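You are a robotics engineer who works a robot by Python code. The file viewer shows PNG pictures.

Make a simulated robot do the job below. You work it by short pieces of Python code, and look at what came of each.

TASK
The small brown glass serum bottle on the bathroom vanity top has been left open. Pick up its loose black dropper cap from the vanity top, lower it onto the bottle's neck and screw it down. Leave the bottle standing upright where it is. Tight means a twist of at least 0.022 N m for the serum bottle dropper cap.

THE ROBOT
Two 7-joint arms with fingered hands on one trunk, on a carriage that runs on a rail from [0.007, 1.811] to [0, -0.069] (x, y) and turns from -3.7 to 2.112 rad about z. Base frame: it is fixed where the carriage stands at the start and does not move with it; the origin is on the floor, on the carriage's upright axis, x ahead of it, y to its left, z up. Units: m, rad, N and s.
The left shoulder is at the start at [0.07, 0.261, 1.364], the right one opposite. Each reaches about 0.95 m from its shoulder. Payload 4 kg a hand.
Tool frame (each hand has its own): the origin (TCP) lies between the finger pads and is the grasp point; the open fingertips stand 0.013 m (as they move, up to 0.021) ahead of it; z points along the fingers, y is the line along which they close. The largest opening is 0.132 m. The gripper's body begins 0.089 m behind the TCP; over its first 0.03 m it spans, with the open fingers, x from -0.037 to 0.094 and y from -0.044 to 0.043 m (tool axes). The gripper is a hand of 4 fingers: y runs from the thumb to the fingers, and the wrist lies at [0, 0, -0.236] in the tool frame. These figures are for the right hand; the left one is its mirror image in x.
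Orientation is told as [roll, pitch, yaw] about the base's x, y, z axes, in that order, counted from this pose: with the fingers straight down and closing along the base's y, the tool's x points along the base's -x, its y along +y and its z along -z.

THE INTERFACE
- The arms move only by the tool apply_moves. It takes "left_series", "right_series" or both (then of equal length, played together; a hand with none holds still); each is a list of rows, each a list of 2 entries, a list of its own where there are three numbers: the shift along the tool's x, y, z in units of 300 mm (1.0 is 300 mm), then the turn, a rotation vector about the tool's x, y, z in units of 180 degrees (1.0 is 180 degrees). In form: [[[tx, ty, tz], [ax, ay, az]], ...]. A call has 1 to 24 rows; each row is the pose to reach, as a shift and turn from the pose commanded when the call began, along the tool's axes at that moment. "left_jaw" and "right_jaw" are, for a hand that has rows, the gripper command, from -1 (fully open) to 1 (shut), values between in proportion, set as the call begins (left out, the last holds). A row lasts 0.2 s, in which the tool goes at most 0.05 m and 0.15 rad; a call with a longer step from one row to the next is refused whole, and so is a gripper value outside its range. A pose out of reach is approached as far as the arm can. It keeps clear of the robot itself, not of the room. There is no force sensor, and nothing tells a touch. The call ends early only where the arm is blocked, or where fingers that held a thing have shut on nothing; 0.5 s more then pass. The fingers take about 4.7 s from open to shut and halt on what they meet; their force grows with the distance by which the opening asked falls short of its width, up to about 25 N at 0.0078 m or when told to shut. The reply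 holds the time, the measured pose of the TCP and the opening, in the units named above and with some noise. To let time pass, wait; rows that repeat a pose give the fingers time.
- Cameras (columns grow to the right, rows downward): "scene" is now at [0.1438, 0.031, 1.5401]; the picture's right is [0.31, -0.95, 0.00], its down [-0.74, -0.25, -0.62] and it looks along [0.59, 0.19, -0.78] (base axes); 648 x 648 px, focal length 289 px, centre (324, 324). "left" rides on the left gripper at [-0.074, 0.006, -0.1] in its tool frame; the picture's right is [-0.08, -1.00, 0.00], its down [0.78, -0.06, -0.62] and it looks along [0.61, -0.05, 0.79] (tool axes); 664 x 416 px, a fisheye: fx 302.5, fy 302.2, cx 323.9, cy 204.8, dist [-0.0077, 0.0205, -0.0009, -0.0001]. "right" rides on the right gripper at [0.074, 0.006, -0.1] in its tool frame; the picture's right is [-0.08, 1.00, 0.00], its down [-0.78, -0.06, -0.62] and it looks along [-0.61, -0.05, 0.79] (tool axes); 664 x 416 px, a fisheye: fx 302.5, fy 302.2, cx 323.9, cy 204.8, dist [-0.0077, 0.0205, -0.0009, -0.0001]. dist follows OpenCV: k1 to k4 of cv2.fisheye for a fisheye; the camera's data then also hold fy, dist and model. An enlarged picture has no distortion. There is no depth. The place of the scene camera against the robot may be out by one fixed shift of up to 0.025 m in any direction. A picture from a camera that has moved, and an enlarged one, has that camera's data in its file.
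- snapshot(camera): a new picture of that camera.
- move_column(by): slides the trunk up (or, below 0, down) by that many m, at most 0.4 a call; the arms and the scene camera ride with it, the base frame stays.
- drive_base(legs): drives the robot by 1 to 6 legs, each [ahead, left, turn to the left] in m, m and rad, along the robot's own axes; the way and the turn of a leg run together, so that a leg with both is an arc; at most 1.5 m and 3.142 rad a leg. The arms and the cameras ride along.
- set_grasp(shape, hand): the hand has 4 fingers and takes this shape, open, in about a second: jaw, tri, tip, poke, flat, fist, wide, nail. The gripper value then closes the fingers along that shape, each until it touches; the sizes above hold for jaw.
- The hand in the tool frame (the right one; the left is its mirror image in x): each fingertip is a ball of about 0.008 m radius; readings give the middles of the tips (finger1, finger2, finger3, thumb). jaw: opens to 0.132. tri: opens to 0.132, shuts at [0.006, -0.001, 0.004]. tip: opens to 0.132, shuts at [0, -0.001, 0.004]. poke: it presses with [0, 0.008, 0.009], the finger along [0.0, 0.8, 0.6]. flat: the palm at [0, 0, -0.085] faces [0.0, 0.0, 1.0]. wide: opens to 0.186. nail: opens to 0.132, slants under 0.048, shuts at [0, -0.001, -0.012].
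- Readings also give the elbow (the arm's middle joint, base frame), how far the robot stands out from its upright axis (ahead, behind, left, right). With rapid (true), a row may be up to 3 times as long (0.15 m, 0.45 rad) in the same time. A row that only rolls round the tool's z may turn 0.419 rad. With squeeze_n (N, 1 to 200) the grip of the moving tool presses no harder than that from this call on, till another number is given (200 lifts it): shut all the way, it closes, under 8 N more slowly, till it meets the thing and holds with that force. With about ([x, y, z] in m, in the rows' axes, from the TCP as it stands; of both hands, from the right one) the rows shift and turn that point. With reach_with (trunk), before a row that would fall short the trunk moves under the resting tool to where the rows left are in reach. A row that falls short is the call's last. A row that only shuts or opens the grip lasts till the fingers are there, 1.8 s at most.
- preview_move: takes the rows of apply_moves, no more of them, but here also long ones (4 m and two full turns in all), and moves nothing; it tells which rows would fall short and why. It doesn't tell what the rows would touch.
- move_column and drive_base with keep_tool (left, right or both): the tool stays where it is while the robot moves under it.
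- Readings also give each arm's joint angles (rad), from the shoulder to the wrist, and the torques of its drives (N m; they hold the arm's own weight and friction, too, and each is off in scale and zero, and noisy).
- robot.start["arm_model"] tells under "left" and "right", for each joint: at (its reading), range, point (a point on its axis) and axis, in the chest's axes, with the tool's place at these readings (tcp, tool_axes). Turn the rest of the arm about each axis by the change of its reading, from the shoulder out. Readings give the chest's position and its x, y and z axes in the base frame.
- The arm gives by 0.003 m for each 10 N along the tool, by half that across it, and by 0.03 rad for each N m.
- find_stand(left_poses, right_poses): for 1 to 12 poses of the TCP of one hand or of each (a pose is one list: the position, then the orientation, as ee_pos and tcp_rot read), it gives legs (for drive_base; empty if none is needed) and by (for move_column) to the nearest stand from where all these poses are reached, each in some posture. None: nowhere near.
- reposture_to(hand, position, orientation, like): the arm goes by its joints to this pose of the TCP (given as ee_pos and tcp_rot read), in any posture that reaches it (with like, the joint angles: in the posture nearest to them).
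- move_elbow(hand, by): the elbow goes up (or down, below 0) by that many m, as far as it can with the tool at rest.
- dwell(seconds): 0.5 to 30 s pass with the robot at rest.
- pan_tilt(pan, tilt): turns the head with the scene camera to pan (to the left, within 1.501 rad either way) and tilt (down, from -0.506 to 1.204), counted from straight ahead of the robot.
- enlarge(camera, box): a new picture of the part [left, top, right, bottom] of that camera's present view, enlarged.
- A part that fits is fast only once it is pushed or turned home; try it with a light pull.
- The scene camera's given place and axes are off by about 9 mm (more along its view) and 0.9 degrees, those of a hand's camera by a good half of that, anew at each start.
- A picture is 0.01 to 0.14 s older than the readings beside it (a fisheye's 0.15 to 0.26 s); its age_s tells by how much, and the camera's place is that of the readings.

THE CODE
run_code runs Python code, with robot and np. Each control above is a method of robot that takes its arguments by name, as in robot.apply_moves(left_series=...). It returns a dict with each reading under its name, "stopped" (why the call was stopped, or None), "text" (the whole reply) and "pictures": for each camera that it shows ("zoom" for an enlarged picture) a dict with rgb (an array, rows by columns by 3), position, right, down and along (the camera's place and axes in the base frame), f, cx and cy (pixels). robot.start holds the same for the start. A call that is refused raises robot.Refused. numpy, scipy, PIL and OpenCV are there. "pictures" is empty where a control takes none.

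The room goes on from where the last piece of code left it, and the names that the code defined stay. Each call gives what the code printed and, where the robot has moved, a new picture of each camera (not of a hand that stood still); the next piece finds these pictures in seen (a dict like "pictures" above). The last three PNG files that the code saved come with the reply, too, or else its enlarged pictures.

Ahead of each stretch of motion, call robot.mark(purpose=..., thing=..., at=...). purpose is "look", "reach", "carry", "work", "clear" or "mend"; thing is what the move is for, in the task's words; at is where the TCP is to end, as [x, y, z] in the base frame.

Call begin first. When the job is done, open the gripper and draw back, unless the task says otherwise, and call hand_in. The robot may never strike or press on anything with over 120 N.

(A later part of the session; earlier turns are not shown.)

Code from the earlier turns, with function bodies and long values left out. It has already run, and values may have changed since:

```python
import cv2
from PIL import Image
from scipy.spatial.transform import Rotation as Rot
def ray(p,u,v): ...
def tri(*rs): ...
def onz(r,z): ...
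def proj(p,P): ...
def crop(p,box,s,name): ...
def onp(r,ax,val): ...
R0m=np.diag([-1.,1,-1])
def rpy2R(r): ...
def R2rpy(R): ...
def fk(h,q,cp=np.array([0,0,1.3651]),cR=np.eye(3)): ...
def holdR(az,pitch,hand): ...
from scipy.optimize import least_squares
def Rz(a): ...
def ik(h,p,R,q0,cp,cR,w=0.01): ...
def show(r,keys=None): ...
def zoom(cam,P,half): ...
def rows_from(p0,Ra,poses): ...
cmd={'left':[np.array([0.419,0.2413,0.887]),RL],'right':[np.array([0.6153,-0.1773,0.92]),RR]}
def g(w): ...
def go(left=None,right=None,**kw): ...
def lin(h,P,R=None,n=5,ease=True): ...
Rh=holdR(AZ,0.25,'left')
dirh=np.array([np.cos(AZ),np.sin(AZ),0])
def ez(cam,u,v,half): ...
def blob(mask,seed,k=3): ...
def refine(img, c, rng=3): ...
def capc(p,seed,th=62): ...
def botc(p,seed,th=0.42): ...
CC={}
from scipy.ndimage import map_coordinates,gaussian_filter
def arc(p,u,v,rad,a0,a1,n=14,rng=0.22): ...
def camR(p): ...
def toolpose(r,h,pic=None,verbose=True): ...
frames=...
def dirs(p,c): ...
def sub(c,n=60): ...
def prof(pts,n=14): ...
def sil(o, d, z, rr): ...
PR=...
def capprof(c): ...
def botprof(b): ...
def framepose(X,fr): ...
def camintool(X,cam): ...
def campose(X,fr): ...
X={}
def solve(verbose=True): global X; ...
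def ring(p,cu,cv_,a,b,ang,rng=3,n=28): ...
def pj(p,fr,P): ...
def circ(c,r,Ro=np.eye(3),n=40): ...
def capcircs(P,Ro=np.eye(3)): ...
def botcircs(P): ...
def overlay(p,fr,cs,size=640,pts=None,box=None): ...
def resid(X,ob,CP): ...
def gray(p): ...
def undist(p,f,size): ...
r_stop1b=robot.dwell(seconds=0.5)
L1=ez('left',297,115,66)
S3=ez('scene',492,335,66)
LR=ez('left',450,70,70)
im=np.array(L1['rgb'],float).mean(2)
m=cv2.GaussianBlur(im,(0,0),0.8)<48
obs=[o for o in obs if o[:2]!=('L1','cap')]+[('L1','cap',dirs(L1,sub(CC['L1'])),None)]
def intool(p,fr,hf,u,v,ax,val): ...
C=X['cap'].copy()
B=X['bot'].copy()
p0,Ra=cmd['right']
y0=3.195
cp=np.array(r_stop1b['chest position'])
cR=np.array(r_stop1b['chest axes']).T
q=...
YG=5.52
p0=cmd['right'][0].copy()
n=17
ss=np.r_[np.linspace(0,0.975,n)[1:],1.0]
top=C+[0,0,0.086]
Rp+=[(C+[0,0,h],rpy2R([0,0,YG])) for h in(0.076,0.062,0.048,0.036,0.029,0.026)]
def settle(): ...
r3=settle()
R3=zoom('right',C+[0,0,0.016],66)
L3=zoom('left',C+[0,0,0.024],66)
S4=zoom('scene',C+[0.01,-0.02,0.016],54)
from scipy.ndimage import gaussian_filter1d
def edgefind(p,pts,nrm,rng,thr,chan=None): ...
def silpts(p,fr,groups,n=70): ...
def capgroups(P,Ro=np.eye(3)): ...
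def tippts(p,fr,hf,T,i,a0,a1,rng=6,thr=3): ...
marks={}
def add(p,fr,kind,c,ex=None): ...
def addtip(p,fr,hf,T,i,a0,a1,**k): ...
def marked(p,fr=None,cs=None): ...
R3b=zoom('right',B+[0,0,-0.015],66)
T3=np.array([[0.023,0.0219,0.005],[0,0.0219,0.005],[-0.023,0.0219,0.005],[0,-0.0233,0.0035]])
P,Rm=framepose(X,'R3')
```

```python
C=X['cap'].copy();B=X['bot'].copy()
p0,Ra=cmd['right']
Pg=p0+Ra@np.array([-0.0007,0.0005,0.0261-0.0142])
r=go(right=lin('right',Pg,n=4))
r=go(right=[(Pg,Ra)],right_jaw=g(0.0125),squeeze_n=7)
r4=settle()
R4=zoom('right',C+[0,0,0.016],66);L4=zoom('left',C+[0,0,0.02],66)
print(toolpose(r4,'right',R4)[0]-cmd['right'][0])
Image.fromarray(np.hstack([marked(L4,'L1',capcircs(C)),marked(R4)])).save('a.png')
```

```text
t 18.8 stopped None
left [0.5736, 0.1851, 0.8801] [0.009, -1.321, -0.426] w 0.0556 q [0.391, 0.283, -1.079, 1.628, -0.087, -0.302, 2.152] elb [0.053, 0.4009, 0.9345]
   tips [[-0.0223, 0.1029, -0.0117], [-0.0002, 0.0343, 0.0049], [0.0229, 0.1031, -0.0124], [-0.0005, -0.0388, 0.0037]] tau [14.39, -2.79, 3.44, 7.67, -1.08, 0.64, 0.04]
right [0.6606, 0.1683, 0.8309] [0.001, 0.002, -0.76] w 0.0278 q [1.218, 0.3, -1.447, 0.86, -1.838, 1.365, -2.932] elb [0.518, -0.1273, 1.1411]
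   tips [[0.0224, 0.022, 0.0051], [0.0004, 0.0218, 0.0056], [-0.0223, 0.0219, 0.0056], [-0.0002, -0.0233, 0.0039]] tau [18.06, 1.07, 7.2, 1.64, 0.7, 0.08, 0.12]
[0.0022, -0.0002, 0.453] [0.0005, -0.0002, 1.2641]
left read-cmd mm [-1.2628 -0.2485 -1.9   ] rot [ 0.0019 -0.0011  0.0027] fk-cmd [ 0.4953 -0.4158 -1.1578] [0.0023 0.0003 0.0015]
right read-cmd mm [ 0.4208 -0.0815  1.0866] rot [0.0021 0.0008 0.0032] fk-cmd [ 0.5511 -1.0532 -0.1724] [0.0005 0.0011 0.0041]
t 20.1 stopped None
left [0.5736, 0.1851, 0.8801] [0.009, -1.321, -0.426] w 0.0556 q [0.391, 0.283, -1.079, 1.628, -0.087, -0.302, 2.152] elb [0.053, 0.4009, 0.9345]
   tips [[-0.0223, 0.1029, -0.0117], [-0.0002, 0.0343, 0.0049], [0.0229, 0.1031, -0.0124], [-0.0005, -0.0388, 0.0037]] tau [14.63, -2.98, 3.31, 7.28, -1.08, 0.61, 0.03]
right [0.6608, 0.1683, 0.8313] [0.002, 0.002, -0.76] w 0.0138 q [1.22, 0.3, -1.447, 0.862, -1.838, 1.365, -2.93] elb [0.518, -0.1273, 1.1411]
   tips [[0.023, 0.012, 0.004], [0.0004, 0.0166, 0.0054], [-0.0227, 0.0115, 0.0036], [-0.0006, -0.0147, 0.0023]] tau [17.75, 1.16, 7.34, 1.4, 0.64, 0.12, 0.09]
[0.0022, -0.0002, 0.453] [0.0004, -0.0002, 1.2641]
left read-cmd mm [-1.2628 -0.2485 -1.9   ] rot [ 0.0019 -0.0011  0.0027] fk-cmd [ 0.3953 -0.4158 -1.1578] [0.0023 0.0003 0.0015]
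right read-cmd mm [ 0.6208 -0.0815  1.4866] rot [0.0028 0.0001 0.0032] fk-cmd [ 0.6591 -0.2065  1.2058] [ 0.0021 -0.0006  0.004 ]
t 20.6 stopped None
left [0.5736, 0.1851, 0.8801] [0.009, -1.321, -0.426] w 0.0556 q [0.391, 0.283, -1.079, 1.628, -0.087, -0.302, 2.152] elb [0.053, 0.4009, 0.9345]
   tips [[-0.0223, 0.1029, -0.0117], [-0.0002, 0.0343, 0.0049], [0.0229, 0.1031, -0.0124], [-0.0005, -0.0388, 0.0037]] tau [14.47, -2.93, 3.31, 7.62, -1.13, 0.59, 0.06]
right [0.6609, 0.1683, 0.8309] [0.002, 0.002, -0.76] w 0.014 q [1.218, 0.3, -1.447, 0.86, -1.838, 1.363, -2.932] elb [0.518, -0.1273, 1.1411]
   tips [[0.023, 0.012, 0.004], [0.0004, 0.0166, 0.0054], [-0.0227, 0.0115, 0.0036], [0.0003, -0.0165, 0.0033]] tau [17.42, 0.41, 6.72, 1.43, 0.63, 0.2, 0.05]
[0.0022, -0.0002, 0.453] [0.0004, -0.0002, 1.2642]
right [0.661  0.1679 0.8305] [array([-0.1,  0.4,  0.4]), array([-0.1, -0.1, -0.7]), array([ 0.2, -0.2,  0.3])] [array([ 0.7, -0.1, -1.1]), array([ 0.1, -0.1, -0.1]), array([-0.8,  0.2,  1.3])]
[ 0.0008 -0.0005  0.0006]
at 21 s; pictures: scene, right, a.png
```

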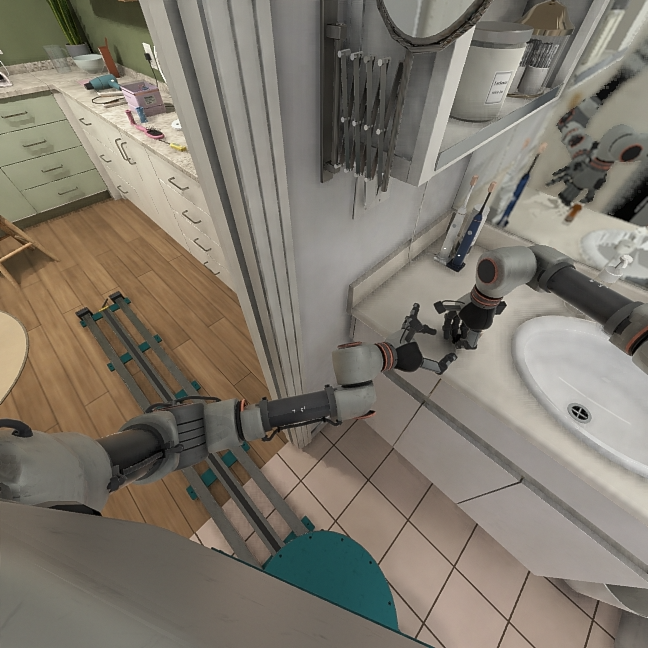

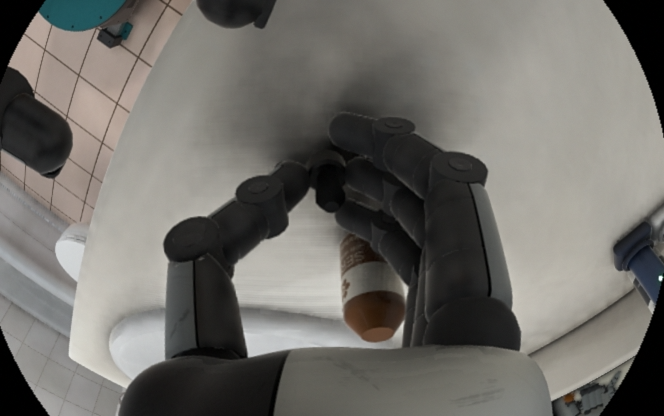

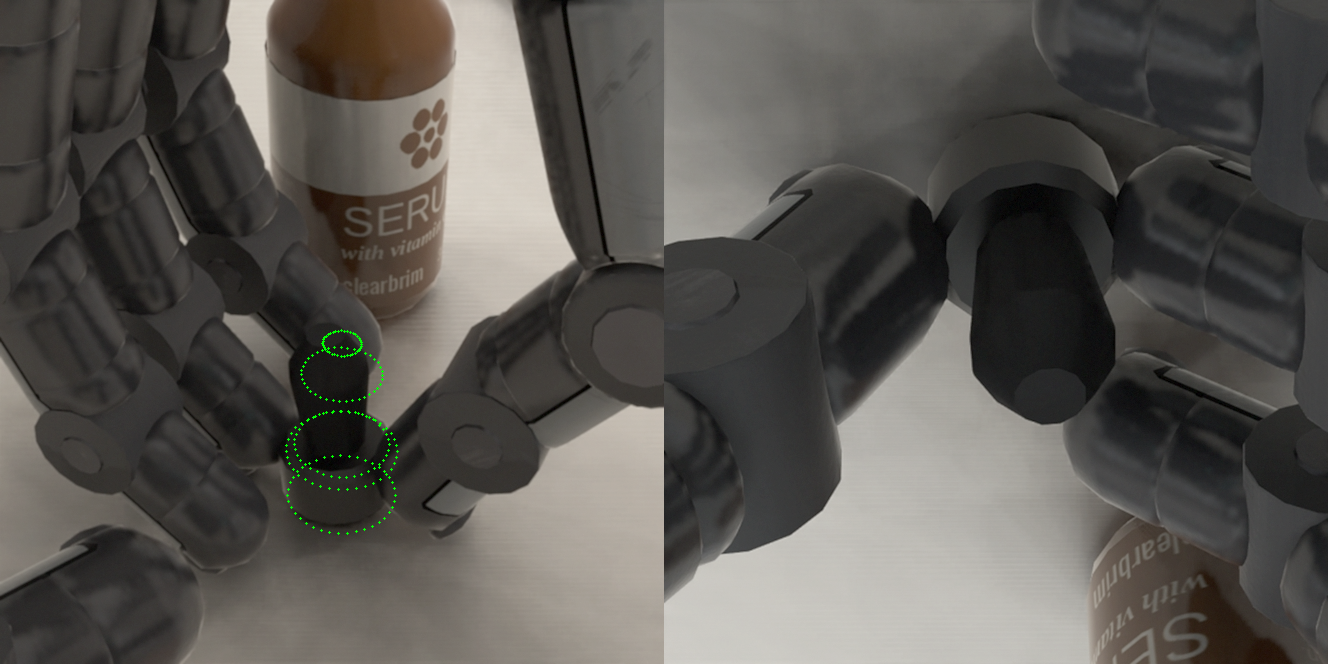

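```python
robot.mark(purpose='carry',thing='black dropper cap',at=[0.715,0.1454,0.892])
p0,Ra=cmd['right'];YB=5.36
r=go(right=[(p0+[0,0,h],Ra) for h in(0.003,0.009,0.019,0.032,0.046,0.058,0.067)])
t=np.array(r['right_fingertips']);gap=t[1,1]-t[3,1]-0.0172;print('gap',gap)
if gap>0.0145 and r['stopped'] is None:
    p1=cmd['right'][0].copy();Ph=B+[0,0,0.0148+0.010]
    n=14;Rp=[]
    for i in range(1,n+1):
        s=min(1,i/9);s=3*s*s-2*s**3;zb_=0.008*np.sin(np.pi*min(1,i/10))**0.7 if i<10 else 0
        Rp.append((p1+(Ph-p1)*s+[0,0,zb_],rpy2R([0,0,YG+(YB-YG)*s])))
    l0=cmd['left'][0].copy();PLg=np.array([B[0],B[1],0.8490])-Rh@np.array([0,-0.001,0.0043])+[0,0,0.0008]
    c1=PLg-0.085*dirh
    Lp=[]
    for i in range(1,n+1):
        s=max(0,(i-2)/(n-2));s=3*s*s-2*s**3
        Lp.append(((1-s)**2*l0+2*s*(1-s)*c1+s*s*PLg,Rh))
    r=go(left=Lp,right=Rp,left_jaw=g(0.044))
    r5=settle()
    R5=zoom('right',B+[0,0,0.015],66);L5=zoom('left',B+[0,0,0.015],72);L5b=zoom('left',B+[0,0,-0.024],100);S5=zoom('scene',B+[-0.03,0.01,0.03],54)
    print(toolpose(r5,'right',R5)[0]-cmd['right'][0],toolpose(r5,'left',L5)[0]-cmd['left'][0])
    Image.fromarray(np.vstack([np.hstack([marked(L5),marked(R5)]),np.hstack([marked(L5b),marked(S5)])])).save('a.png')
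```

```text
t 22.5 stopped None
left [0.5737, 0.1852, 0.8801] [0.006, -1.32, -0.425] w 0.0556 q [0.391, 0.283, -1.079, 1.628, -0.087, -0.302, 2.152] elb [0.053, 0.4009, 0.9345]
   tips [[-0.0223, 0.1029, -0.0117], [-0.0002, 0.0343, 0.0049], [0.0229, 0.1031, -0.0124], [-0.0005, -0.0388, 0.0037]] tau [14.36, -2.82, 3.24, 7.36, -1.09, 0.62, 0.07]
right [0.6582, 0.1678, 0.8961] [0.002, 0.002, -0.76] w 0.0147 q [1.306, 0.347, -1.433, 0.979, -1.801, 1.468, -2.873] elb [0.5338, -0.1383, 1.1771]
   tips [[0.0223, 0.0138, 0.0044], [-0.0001, 0.016, 0.0059], [-0.0228, 0.014, 0.004], [-0.0002, -0.0163, 0.0037]] tau [18.0, 0.14, 7.57, 1.16, 0.75, 0.22, 0.07]
[0.0022, -0.0002, 0.453] [0.0005, -0.0002, 1.2641]
left read-cmd mm [-1.1628 -0.1485 -1.9   ] rot [0.0017 0.0001 0.0008] fk-cmd [ 0.4953 -0.4158 -1.1578] [0.0023 0.0003 0.0015]
right read-cmd mm [-1.9792 -0.5815 -0.7134] rot [0.0028 0.0001 0.0032] fk-cmd [-1.4265 -0.3431  0.3995] [0.0028 0.0008 0.0048]
gap 0.015099999999999995
t 25.8 stopped None
left [0.7106, 0.1485, 0.8503] [0.01, -1.321, -0.428] w 0.0439 q [0.621, -0.075, -1.087, 0.963, 0.061, -0.058, 2.033] elb [0.1782, 0.3158, 0.9726]
   tips [[-0.0231, 0.102, -0.0112], [0.0008, 0.0303, 0.0058], [0.0232, 0.1022, -0.0118], [-0.0003, -0.0324, 0.004]] tau [18.93, -7.74, 2.58, 7.78, -1.03, 0.62, 0.07]
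right [0.7157, 0.1462, 0.9028] [0.001, 0.001, -0.918] w 0.0125 q [1.328, 0.332, -1.412, 0.773, -1.787, 1.459, -2.904] elb [0.533, -0.1322, 1.18]
   tips [[0.0229, 0.0133, 0.0049], [-0.0001, 0.016, 0.0059], [-0.0227, 0.0126, 0.0045], [-0.0002, -0.0163, 0.0037]] tau [18.39, 1.75, 7.03, 1.1, 0.72, 0.18, 0.1]
[0.0022, -0.0002, 0.453] [0.0005, -0.0002, 1.2641]
left read-cmd mm [-1.0027  0.4657 -0.5638] rot [ 0.0022 -0.0012  0.0017] fk-cmd [-0.8474  0.9924 -0.8073] [ 0.002  -0.0009  0.0017]
right read-cmd mm [0.7008 0.7776 0.9442] rot [ 0.0014 -0.0002  0.0052] fk-cmd [ 0.8527 -0.9493  0.7139] [ 0.0015 -0.0012  0.0042]
t 26.3 stopped None
left [0.7106, 0.1483, 0.8503] [0.008, -1.321, -0.427] w 0.0439 q [0.621, -0.075, -1.087, 0.963, 0.061, -0.059, 2.033] elb [0.1764, 0.314, 0.9738]
   tips [[-0.0231, 0.102, -0.0112], [0.0008, 0.0303, 0.0058], [0.0232, 0.1022, -0.0118], [-0.0003, -0.0324, 0.004]] tau [19.14, -7.67, 2.28, 7.12, -0.94, 0.66, 0.04]
right [0.7157, 0.1462, 0.9027] [0.001, 0.001, -0.918] w 0.0121 q [1.328, 0.332, -1.412, 0.773, -1.787, 1.459, -2.904] elb [0.533, -0.1322, 1.18]
   tips [[0.0229, 0.0133, 0.0049], [-0.0001, 0.016, 0.0059], [-0.0227, 0.0126, 0.0045], [-0.0002, -0.0163, 0.0037]] tau [18.64, 1.56, 7.12, 1.29, 0.68, 0.17, 0.12]
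[0.0022, -0.0002, 0.453] [0.0005, -0.0002, 1.2641]
right [0.7156 0.1451 0.9033] [array([ 0.1,  1.1, -0.6]), array([ 0.2, -0.7, -0.8]), array([-0.3, -0.4,  1.4])] [array([-0.1,  1.4,  0.4]), array([ 0. ,  0.4, -0.7]), array([ 0.1, -1.8,  0.4])]
left [0.7099 0.1492 0.8496] [array([ 0.7, -0.9,  0.7]), array([ 0.9, -0.1,  0.2]), array([-1.6,  1. , -0.9])] [array([-0.8, -0.8, -1. ]), array([-0.1,  0. ,  0.3]), array([0.9, 0.8, 0.7])]
[ 0.0006 -0.0003  0.0015] [-0.0017  0.0012 -0.0013]
at 26 s; pictures: scene, right, left, a.png
```

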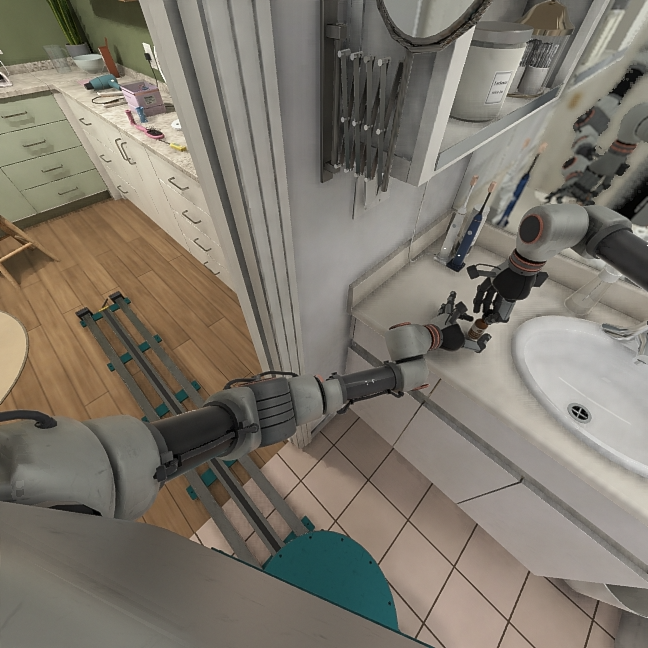

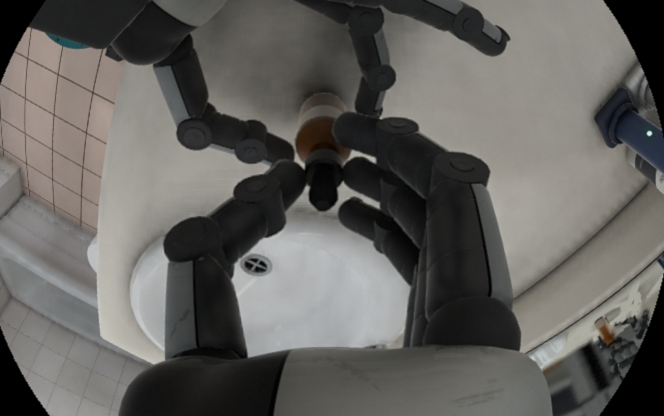

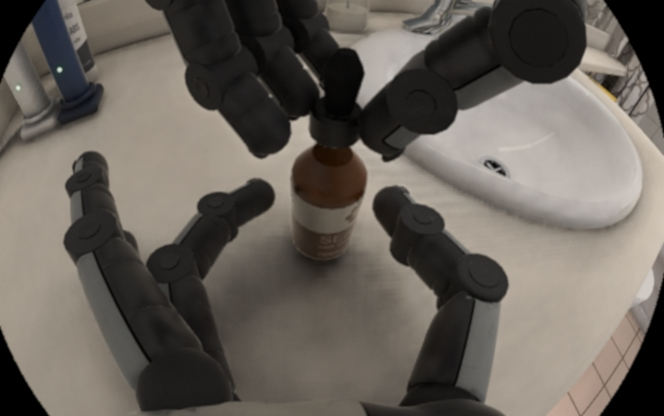

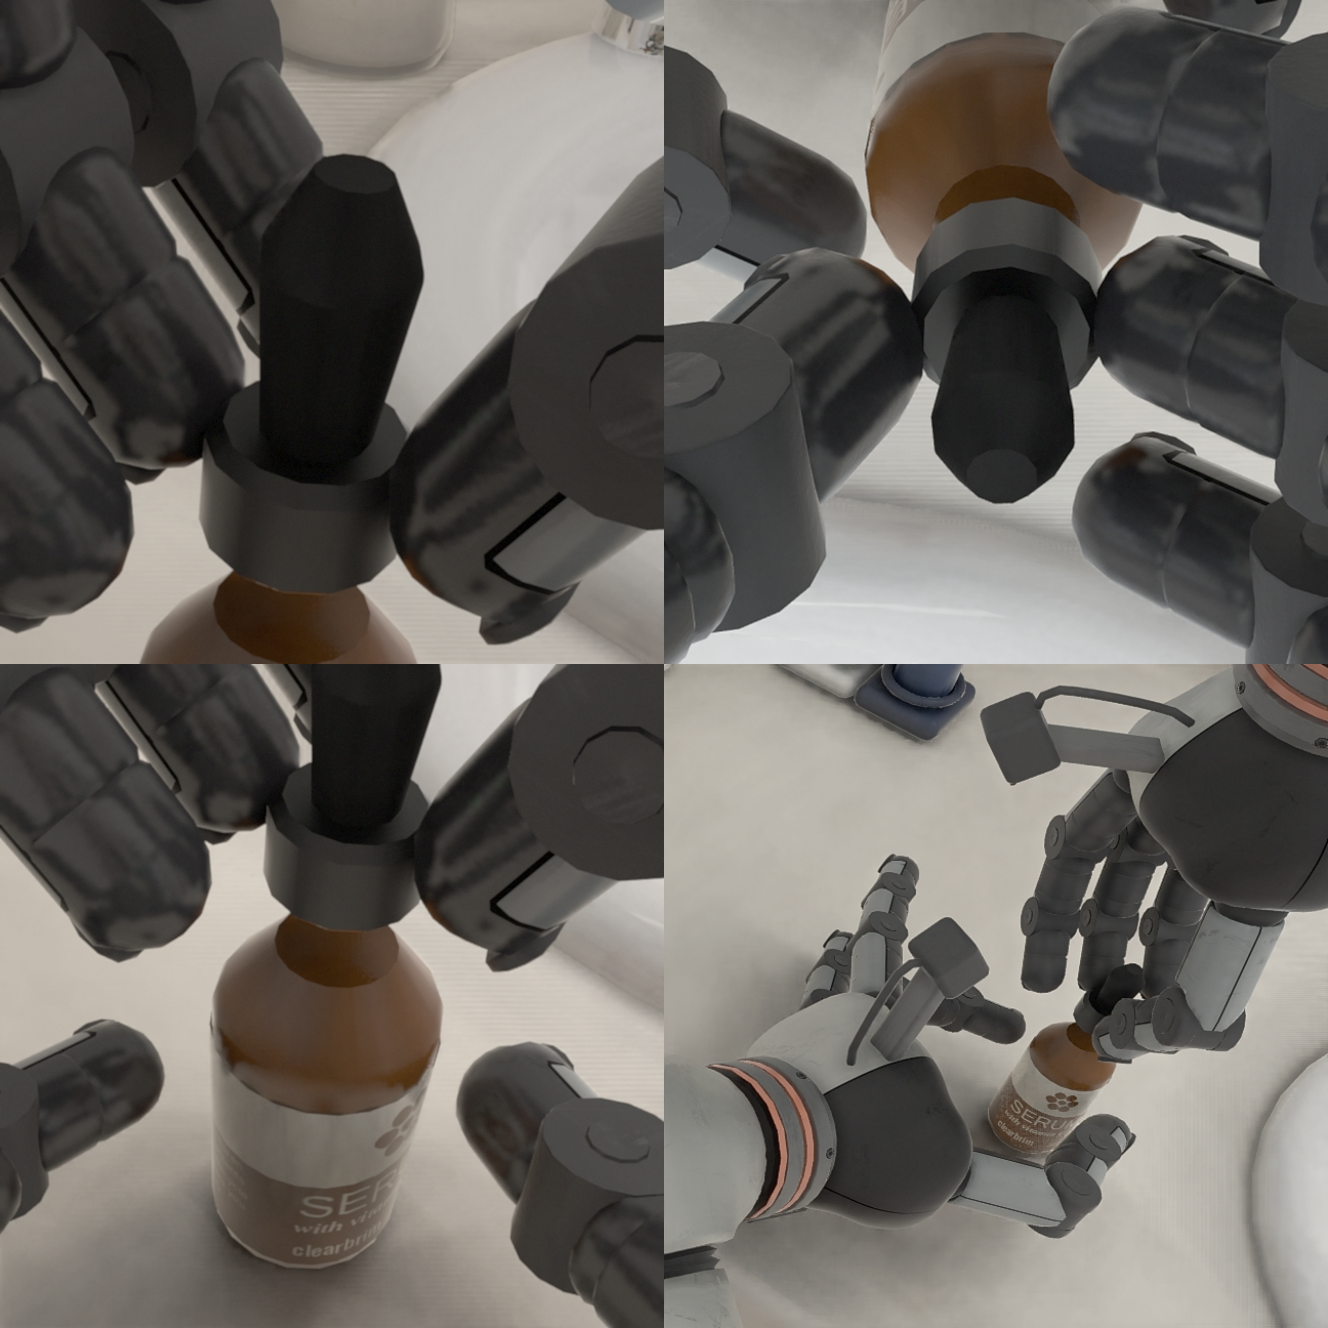

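```python
frames['R5']=('right',)+toolpose(r5,'right',R5,False);frames['L5']=('left',)+toolpose(r5,'left',L5,False);X['f_R5']=np.zeros(6);X['f_L5']=np.zeros(6)
PR['h5']=([0,0,0.0148,0,0],[.003,.003,.003,.1,.1]);X['h5']=np.array(PR['h5'][0])
def heldpose(hf,key):
    P,Rm=framepose(X,hf);e=X[key];return P+Rm@e[:3],Rm@Rot.from_rotvec([e[3],e[4],0]).as_matrix()@R0m
n0=len(obs)
add(L5,'L5','held',np.array([(386,164),(405,218),(423,275),(407,328),(262,235),(203,530),(232,567),(290,590),(345,590),(388,566),(200,500),(350,155)],float),('R5','h5'))
add(R5,'R5','held',np.array([(283,212),(335,198),(395,212),(425,245),(258,240),(268,410),(272,452),(305,493),(340,502),(372,490),(409,450),(408,400)],float),('R5','h5'))
solve(False);del obs[n0:];marks.pop(id(L5));marks.pop(id(R5))
for p,fr,rg in((L5,'L5',6),(R5,'R5',5),(S5,'S3',2)):
    add(p,fr,'held',edgefind(p,*silpts(p,fr,capgroups(*heldpose('R5','h5')),90),rg,2.5),('R5','h5'))
add(L5b,'L5','bot',edgefind(L5b,*silpts(L5b,'L5',[botcircs(X['bot'])[:3]]),9,6,2))
add(R5,'R5','bot',edgefind(R5,*silpts(R5,'R5',[botcircs(X['bot'])[:3]]),9,6,2))
add(L5,'L5','top',np.array([(214,602),(219,622),(238,642),(272,654),(315,654),(352,640),(370,620),(366,598)],float))
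add(R5,'R5','top',np.array([(270,215),(283,188),(308,171),(343,165),(375,173),(403,193),(415,218)],float))
TL5=np.array([[0,0,0],[0,0.0298,0.005],[0,0,0],[0,-0.0318,0.0037]])
addtip(L5b,'L5','L5',TL5,1,-50,60);addtip(L5b,'L5','L5',TL5,3,150,250)
addtip(S5,'S3','L5',TL5,1,-10,110,rng=3);addtip(S5,'S3','L5',TL5,3,235,310,rng=3);addtip(R5,'R5','L5',TL5,3,-60,20,rng=9)
solve(False)
def rep(keys):
    for k in keys: print(k,np.round(X[k]*1e3,2))
rep(['cap','bot','capP','botP','h5','f_R5','f_L5','c_left','c_right'])
CP={fr:campose(X,fr) for fr in frames};print([(ob[0],ob[1],len(ob[2]),round(float(np.median(np.abs(resid(X,ob,CP))))*1e3,2)) for ob in obs[n0:]])
Pc,Rc_=heldpose('R5','h5');print('cap-bottle',(Pc-X['bot'])*1e3,'axis',Rc_[:,2])
P,Rm=framepose(X,'L5');mid=P+Rm@np.array([0,-0.0002,0.0043]);print('pinch mid',mid,'bottle-mid fwd,left',(X['bot']-mid)@dirh*1e3,(X['bot']-mid)@Rh[:,1]*1e3)
Image.fromarray(np.vstack([np.hstack([marked(L5,'L5',capcircs(Pc,Rc_)+botcircs(X['bot'])[:1]),marked(R5,'R5',capcircs(Pc,Rc_)+botcircs(X['bot'])[:1])]),np.hstack([marked(L5b,'L5',botcircs(X['bot'])),marked(S5)])])).save('a.png')
```

```text
cap [660.34 168.28 815.67]
bot [715.36 145.3  876.9 ]
capP [ 9.16 10.01  7.62 11.54  5.1   6.29 26.21  3.04 32.14]
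botP [ 7.92 15.87 10.78 15.28]
h5 [ -0.75   0.31  16.45 -11.62  -3.78]
f_R5 [-0.6   0.29 -0.38  0.05  0.2  -0.06]
f_L5 [ 0.26 -0.1   0.44  0.27 -0.12  0.15]
c_left [-0.48 -4.19 -7.83  1.36  9.27  1.07]
c_right [ -0.83   6.15 -10.31  -2.41   5.19  -6.7 ]
[('L5', 'held', 69, 0.09), ('R5', 'held', 53, 0.1), ('S3', 'held', 18, 0.22), ('L5', 'bot', 59, 0.14), ('R5', 'bot', 34, 0.06), ('L5', 'top', 8, 0.31), ('R5', 'top', 7, 0.22), ('L5', 'tip', 13, 0.33), ('L5', 'tip', 12, 0.25), ('S3', 'tip', 15, 0.11), ('S3', 'tip', 9, 0.1), ('R5', 'tip', 10, 0.14)]
cap-bottle [ 0.4    -0.3004  9.6147] axis [-0.0129 -0.0056  0.9999]
pinch mid [0.7138 0.1472 0.849 ] bottle-mid fwd,left 2.167145939054784 -1.1378857989159548
at 26 s; pictures: a.png
```

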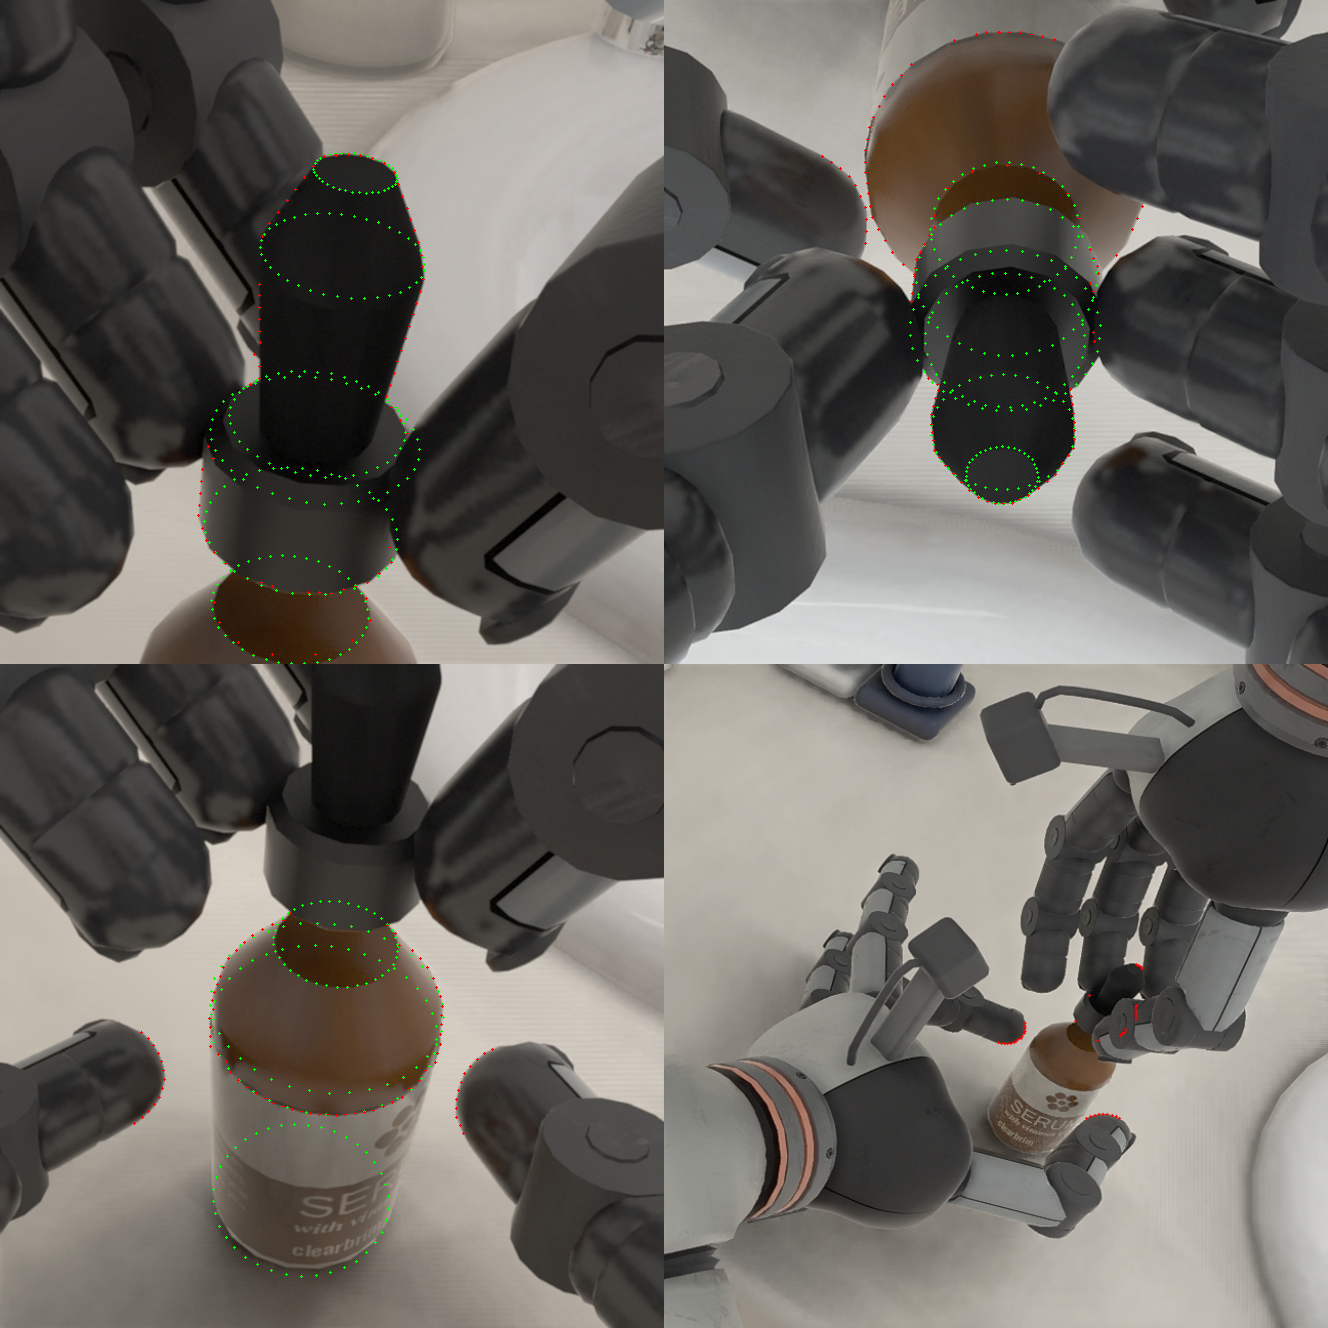

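```python
B=X['bot'].copy()
PLg=cmd['left'][0]+0.0022*dirh-0.0009*Rh[:,1]
robot.mark(purpose='reach',thing='serum bottle',at=[float(x) for x in PLg])
r=go(left=lin('left',PLg,n=2))
r=go(left=[(PLg,Rh)],left_jaw=g(0.02),squeeze_n=14)
r6=settle()
R6=ez('right',323,165,66);L6=ez('left',332,118,80);L6b=ez('left',324,190,100)
print(toolpose(r6,'right',R6)[0]-cmd['right'][0],toolpose(r6,'left',L6)[0]-cmd['left'][0])
def newframe(n,r,h,p):
    frames[n]=(h,)+toolpose(r,h,p,False);X['f_'+n]=np.zeros(6);PR['f_'+n]=([0]*6,[.0005]*3+[.0012]*3)
def solve_only(keys,n0):
    idx=np.cumsum([0]+[len(PR[k][0]) for k in keys])
    m=np.concatenate([PR[k][0] for k in keys]).astype(float);sg=np.concatenate([PR[k][1] for k in keys])
    x0=(np.concatenate([X[k] for k in keys])-m)/sg;frs={o[0] for o in obs[n0:]}
    def un(x): v=m+x*sg;return {**X,**{k:v[idx[i]:idx[i+1]] for i,k in enumerate(keys)}}
    def f(x,sc):
        Xx=un(x);CP={fr:campose(Xx,fr) for fr in frs};e=np.concatenate([resid(Xx,ob,CP) for ob in obs[n0:]])
        return np.r_[np.sign(e)*sc*np.sqrt(np.log1p((e/sc)**2))/0.0004,x]
    for sc in(0.002,0.0004): x0=least_squares(f,x0,args=(sc,),max_nfev=30,ftol=1e-5).x
    X.update(un(x0));CP={fr:campose(X,fr) for fr in frs}
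    return [(ob[0],ob[1],len(ob[2]),round(float(np.median(np.abs(resid(X,ob,CP))))*1e3,2)) for ob in obs[n0:]]
def measure(tag,prev,r,Rp_,Lp_,Lb_):
    fr,fl,hk,bk='R'+tag,'L'+tag,'h'+tag,'b'+tag
    newframe(fr,r,'right',Rp_);newframe(fl,r,'left',Lp_)
    PR[hk]=(X['h'+prev].copy(),[.003,.003,.003,.1,.1]);X[hk]=X['h'+prev].copy()
    b=X.get('b'+prev,X['bot']).copy();PR[bk]=(np.r_[b[:2],X['bot'][2]],[.002,.002,.0003]);X[bk]=b
    n0=len(obs)
    for rg in(16,8,4):
        del obs[n0:]
        for p in(Rp_,Lp_,Lb_): marks.pop(id(p),None)
        for p,f_ in((Lp_,fl),(Rp_,fr)): add(p,f_,'held',edgefind(p,*silpts(p,f_,capgroups(*heldpose(fr,hk)),90),rg,2.5),(fr,hk))
        for p,f_ in((Lb_,fl),(Rp_,fr)): add(p,f_,'bot',edgefind(p,*silpts(p,f_,[botcircs(X[bk])[:3]]),rg,6,2),bk)
        res=solve_only(['f_'+fr,'f_'+fl,hk,bk],n0)
    del obs[n0:]
    print(res);rep([hk,bk,'f_'+fr,'f_'+fl]);Pc,Rc_=heldpose(fr,hk);print('cap-bottle',(Pc-X[bk])*1e3,'axis',Rc_[:,2],'true-cmd R',(framepose(X,fr)[0]-cmd['right'][0])*1e3)
    Image.fromarray(np.hstack([marked(Lp_,fl,capcircs(Pc,Rc_)+botcircs(X[bk])[:1]),marked(Rp_,fr,capcircs(Pc,Rc_)+botcircs(X[bk])[:1]),marked(Lb_,fl,botcircs(X[bk]))])).save('a.png')
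measure('6','5',r6,R6,L6,L6b)
```

```text
t 27.0 stopped None
left [0.7133, 0.1483, 0.8495] [0.008, -1.322, -0.427] w 0.0439 q [0.627, -0.084, -1.087, 0.948, 0.065, -0.052, 2.03] elb [0.1811, 0.3139, 0.9735]
   tips [[-0.0231, 0.102, -0.0112], [0.0008, 0.0303, 0.0058], [0.0232, 0.1022, -0.0118], [-0.0003, -0.0324, 0.004]] tau [19.47, -8.05, 2.49, 6.8, -0.98, 0.71, 0.03]
right [0.7158, 0.1461, 0.9027] [0.001, 0.001, -0.918] w 0.0127 q [1.328, 0.332, -1.412, 0.773, -1.787, 1.459, -2.904] elb [0.533, -0.1322, 1.18]
   tips [[0.0229, 0.0133, 0.0049], [-0.0001, 0.016, 0.0059], [-0.0227, 0.0126, 0.0045], [-0.0002, -0.0163, 0.0037]] tau [18.67, 1.16, 7.17, 1.3, 0.69, 0.16, 0.06]
[0.0022, -0.0002, 0.453] [0.0006, -0.0002, 1.2641]
left read-cmd mm [ 0.0555  1.9845 -1.3638] rot [ 0.0013 -0.0019  0.0008] fk-cmd [0.3521 1.1287 0.0421] [ 0.0013 -0.0025  0.0011]
right read-cmd mm [0.8008 0.6776 0.8442] rot [ 0.0014 -0.0002  0.0052] fk-cmd [ 0.8981 -1.0199  0.6433] [ 0.0015 -0.0011  0.0041]
t 28.3 stopped None
left [0.7132, 0.1481, 0.8494] [0.009, -1.319, -0.424] w 0.0277 q [0.627, -0.084, -1.087, 0.948, 0.065, -0.052, 2.03] elb [0.177, 0.3131, 0.9742]
   tips [[-0.0229, 0.0907, -0.0022], [0.0006, 0.0215, 0.0053], [0.0227, 0.0907, -0.0013], [-0.0001, -0.0227, 0.0028]] tau [19.28, -7.39, 2.57, 6.93, -1.0, 0.73, 0.02]
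right [0.7157, 0.1462, 0.9027] [0.001, 0.001, -0.918] w 0.0127 q [1.328, 0.332, -1.412, 0.773, -1.787, 1.459, -2.904] elb [0.533, -0.1322, 1.18]
   tips [[0.0229, 0.0133, 0.0049], [-0.0001, 0.016, 0.0059], [-0.0227, 0.0126, 0.0045], [-0.0002, -0.0163, 0.0037]] tau [18.77, 1.1, 6.91, 1.24, 0.69, 0.13, 0.09]
[0.0022, -0.0002, 0.453] [0.0005, -0.0002, 1.2641]
left read-cmd mm [-0.0445  1.7845 -1.4638] rot [0.0028 0.0007 0.0047] fk-cmd [0.2521 1.1287 0.0421] [ 0.0013 -0.0025  0.0011]
right read-cmd mm [0.7008 0.7776 0.8442] rot [ 0.0014 -0.0002  0.0052] fk-cmd [ 0.7981 -1.0199  0.6433] [ 0.0015 -0.0011  0.0041]
t 28.8 stopped None
left [0.7132, 0.1482, 0.8494] [0.009, -1.319, -0.424] w 0.0277 q [0.627, -0.084, -1.087, 0.948, 0.065, -0.052, 2.03] elb [0.177, 0.3131, 0.9742]
   tips [[-0.0227, 0.0844, 0.0004], [0.0006, 0.0215, 0.0053], [0.0232, 0.0841, -0.0002], [-0.0001, -0.0227, 0.0028]] tau [20.05, -8.19, 2.62, 7.41, -0.95, 0.79, 0.04]
right [0.7157, 0.1462, 0.9027] [0.001, 0.001, -0.918] w 0.0127 q [1.328, 0.332, -1.412, 0.773, -1.787, 1.459, -2.904] elb [0.533, -0.1322, 1.18]
   tips [[0.0229, 0.0133, 0.0049], [-0.0001, 0.016, 0.0059], [-0.0227, 0.0126, 0.0045], [-0.0002, -0.0163, 0.0037]] tau [18.69, 1.15, 7.26, 1.22, 0.71, 0.14, 0.12]
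[0.0022, -0.0002, 0.453] [0.0005, -0.0002, 1.2641]
right [0.7157 0.1451 0.9033] [array([ 0. ,  1.1, -0.6]), array([ 0.1, -0.7, -0.8]), array([-0.2, -0.4,  1.4])] [array([-0.1,  1.4,  0.4]), array([-0. ,  0.4, -0.7]), array([ 0.1, -1.8,  0.3])]
left [0.7126 0.1483 0.8493] [array([ 0.6, -0.1,  0.1]), array([ 0.9, -0.9,  1.7]), array([-1.6,  1. , -1.8])] [array([0.8, 1.3, 2.3]), array([-0.7, -1.9, -1.3]), array([-0.1,  0.6, -1.1])]
[ 0.0007 -0.0003  0.0014] [-0.0007  0.002  -0.0016]
[('L6', 'held', 61, 0.09), ('R6', 'held', 54, 0.09), ('L6', 'bot', 56, 0.15), ('R6', 'bot', 32, 0.06)]
h6 [-0.37  0.43 15.85  3.34  0.33]
b6 [715.15 146.28 876.77]
f_R6 [-0.18  0.23 -0.45 -0.17  0.09  0.01]
f_L6 [ 0.19 -0.29  0.81  0.29  0.06 -0.01]
cap-bottle [ 0.9254 -0.9841 10.2063] axis [0.0014 0.0005 1.    ] true-cmd R [ 0.4798 -0.112   0.9702]
at 29 s; pictures: scene, left, a.png
```

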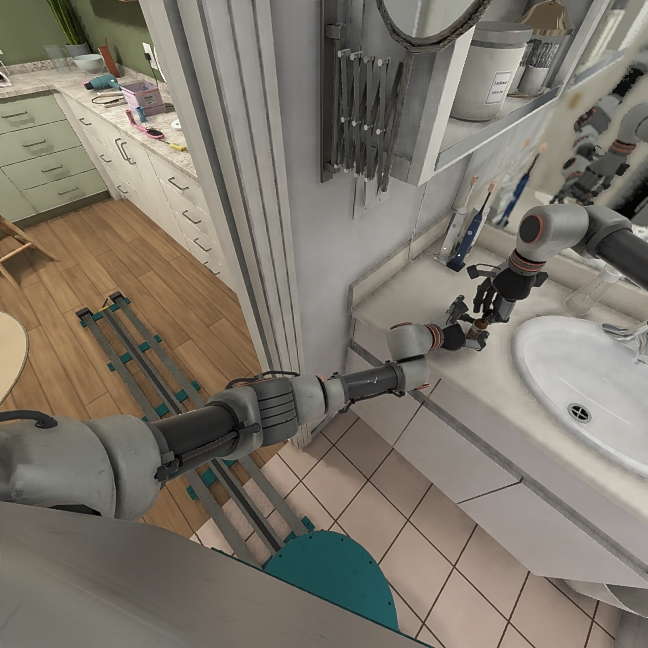

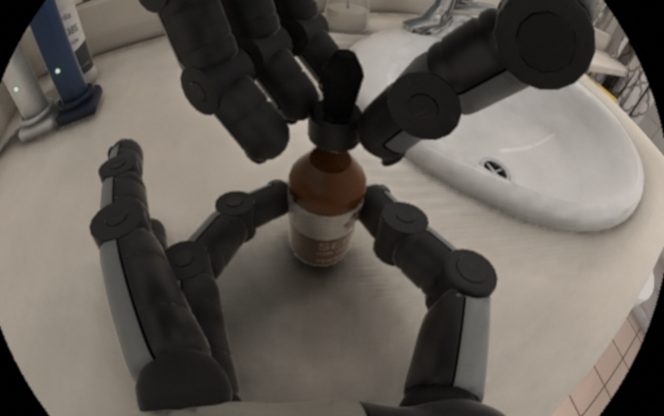

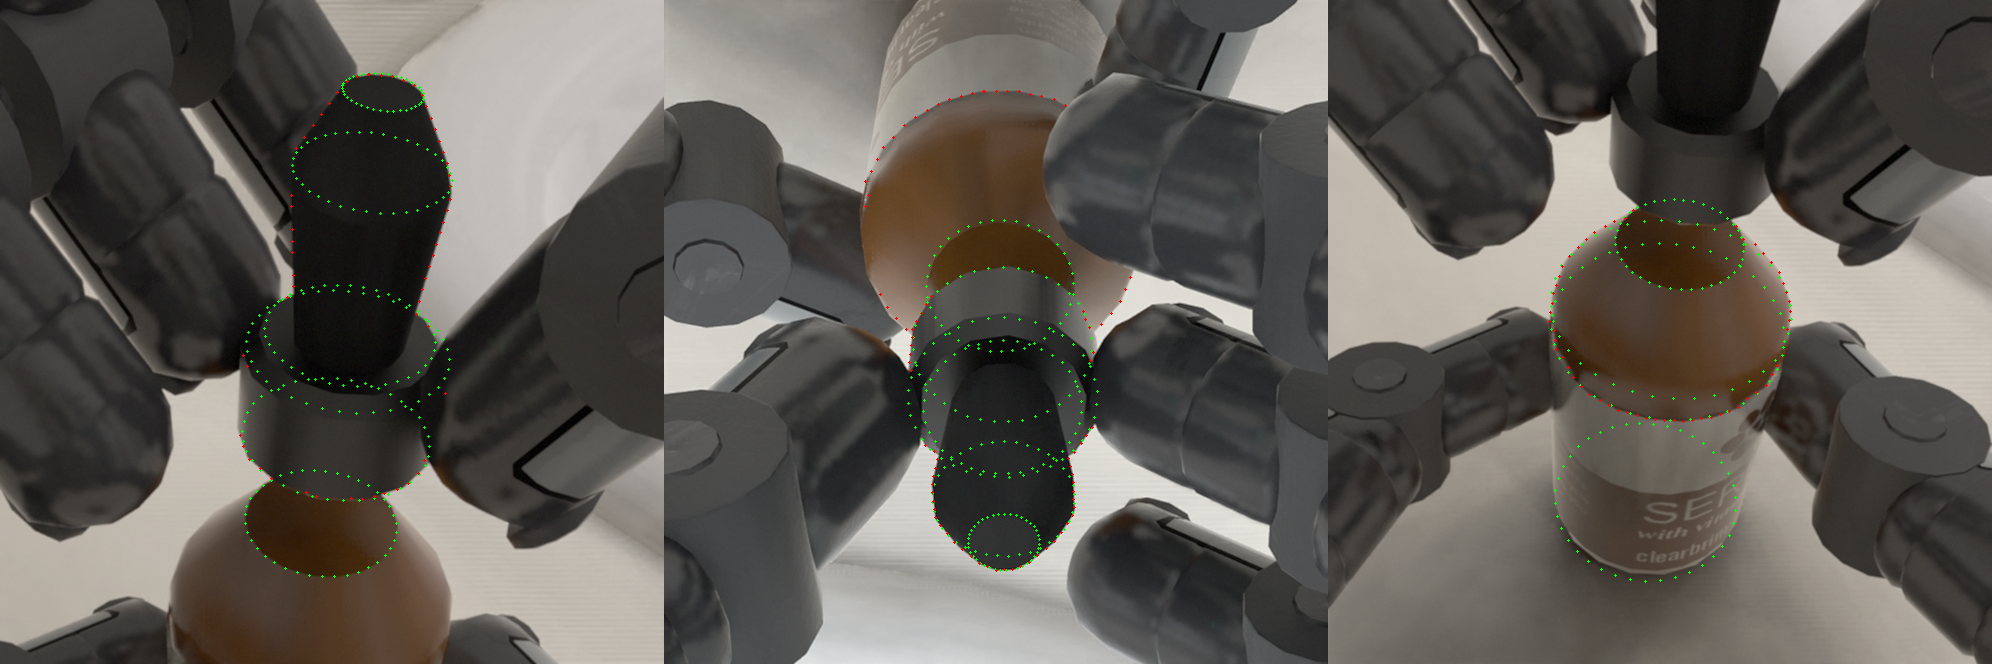

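```python
r=robot.dwell(seconds=0.7);show(r)
```

```text
t 29.5 stopped None
left [0.7132, 0.1482, 0.8494] [0.009, -1.319, -0.424] w 0.0277 q [0.627, -0.084, -1.087, 0.948, 0.065, -0.052, 2.03] elb [0.177, 0.3131, 0.9742]
   tips [[-0.0234, 0.0823, 0.0028], [0.0006, 0.0215, 0.0053], [0.0233, 0.0816, 0.0029], [-0.0001, -0.0227, 0.0028]] tau [19.73, -7.94, 2.63, 7.02, -0.98, 0.84, 0.09]
right [0.7157, 0.1462, 0.9027] [0.001, 0.001, -0.918] w 0.0127 q [1.328, 0.332, -1.412, 0.773, -1.787, 1.459, -2.904] elb [0.533, -0.1322, 1.18]
   tips [[0.0229, 0.0133, 0.0049], [-0.0001, 0.016, 0.0059], [-0.0227, 0.0126, 0.0045], [-0.0002, -0.0163, 0.0037]] tau [18.73, 0.81, 7.19, 1.26, 0.71, 0.14, 0.11]
[0.0022, -0.0002, 0.453] [0.0005, -0.0002, 1.2641]
at 29 s; pictures: scene
```

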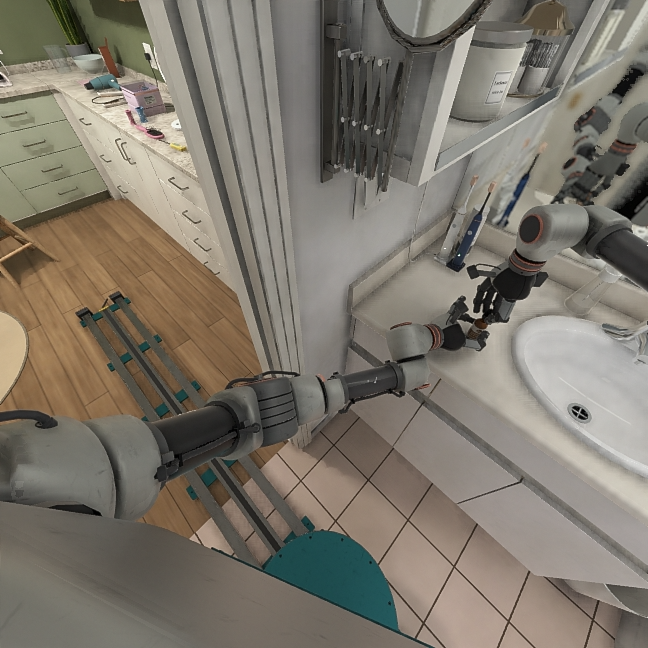

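```python
Ps=cmd['right'][0]+np.array([-0.0008,0.0010,-0.0106])
robot.mark(purpose='carry',thing='black dropper cap',at=[float(x) for x in Ps])
p0,Ra=cmd['right'];d=Ps-p0
r=go(right=[(p0+d*[a,a,b],Ra) for a,b in[(.5,.2),(1,.5),(1,.75),(1,.9),(1,1)]])
r7=settle()
R7=ez('right',323,165,66);L7=ez('left',330,135,80);L7b=ez('left',324,190,100)
measure('7','6',r7,R7,L7,L7b)
```

```text
t 30.9 stopped None
left [0.7131, 0.1482, 0.8495] [0.009, -1.319, -0.424] w 0.0274 q [0.627, -0.084, -1.087, 0.946, 0.065, -0.052, 2.03] elb [0.177, 0.3131, 0.9742]
   tips [[-0.0234, 0.0823, 0.0028], [0.0006, 0.0215, 0.0053], [0.0233, 0.0816, 0.0029], [-0.0004, -0.0216, 0.0027]] tau [20.51, -7.67, 2.51, 7.94, -1.09, 0.98, 0.05]
right [0.715, 0.146, 0.8941] [0.004, -0.001, -0.919] w 0.0132 q [1.316, 0.323, -1.414, 0.759, -1.791, 1.443, -2.908] elb [0.5318, -0.1306, 1.1764]
   tips [[0.0229, 0.0133, 0.0049], [-0.0001, 0.016, 0.0059], [-0.0227, 0.0126, 0.0045], [-0.0002, -0.0163, 0.0037]] tau [17.23, 1.28, 6.38, 1.25, 0.6, -0.01, 0.11]
[0.0022, -0.0002, 0.453] [0.0002, -0.0003, 1.2641]
left read-cmd mm [-0.1445  1.8845 -1.3638] rot [0.0028 0.0007 0.0047] fk-cmd [ 0.1134  1.7752 -0.6189] [ 0.0023 -0.0014  0.0022]
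right read-cmd mm [ 0.8008 -0.4224  2.8442] rot [ 0.0016 -0.0038  0.0042] fk-cmd [ 0.6839 -0.0639  2.2157] [ 0.0029 -0.0025  0.0043]
t 31.4 stopped None
left [0.7131, 0.1482, 0.8495] [0.01, -1.32, -0.426] w 0.0274 q [0.627, -0.084, -1.087, 0.946, 0.065, -0.052, 2.03] elb [0.177, 0.3131, 0.9742]
   tips [[-0.0234, 0.0823, 0.0028], [0.0006, 0.0215, 0.0053], [0.0233, 0.0816, 0.0029], [-0.0004, -0.0216, 0.0027]] tau [20.03, -8.47, 2.62, 7.32, -1.1, 0.96, 0.07]
right [0.715, 0.146, 0.8941] [0.004, -0.001, -0.919] w 0.0132 q [1.316, 0.323, -1.414, 0.759, -1.791, 1.443, -2.908] elb [0.5318, -0.1306, 1.1764]
   tips [[0.0226, 0.0124, 0.0051], [-0.0001, 0.016, 0.0059], [-0.0227, 0.0126, 0.0045], [-0.0002, -0.0163, 0.0037]] tau [16.95, 1.05, 6.2, 1.03, 0.6, 0.02, 0.06]
[0.0022, -0.0002, 0.453] [0.0002, -0.0003, 1.2641]
[('L7', 'held', 44, 0.14), ('R7', 'held', 49, 0.1), ('L7', 'bot', 44, 0.13), ('R7', 'bot', 21, 0.06)]
h7 [ -1.69   0.32  15.95  15.63 -12.51]
b7 [714.95 146.61 876.73]
f_R7 [-0.14  0.53 -0.39 -0.06  0.07  0.01]
f_L7 [ 0.16 -0.55  0.85  0.22  0.02 -0.01]
cap-bottle [ 0.7832 -0.8789  0.7022] axis [0.0014 0.0168 0.9999] true-cmd R [0.2012 0.4139 2.1241]
at 31 s; pictures: scene, right, a.png
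```

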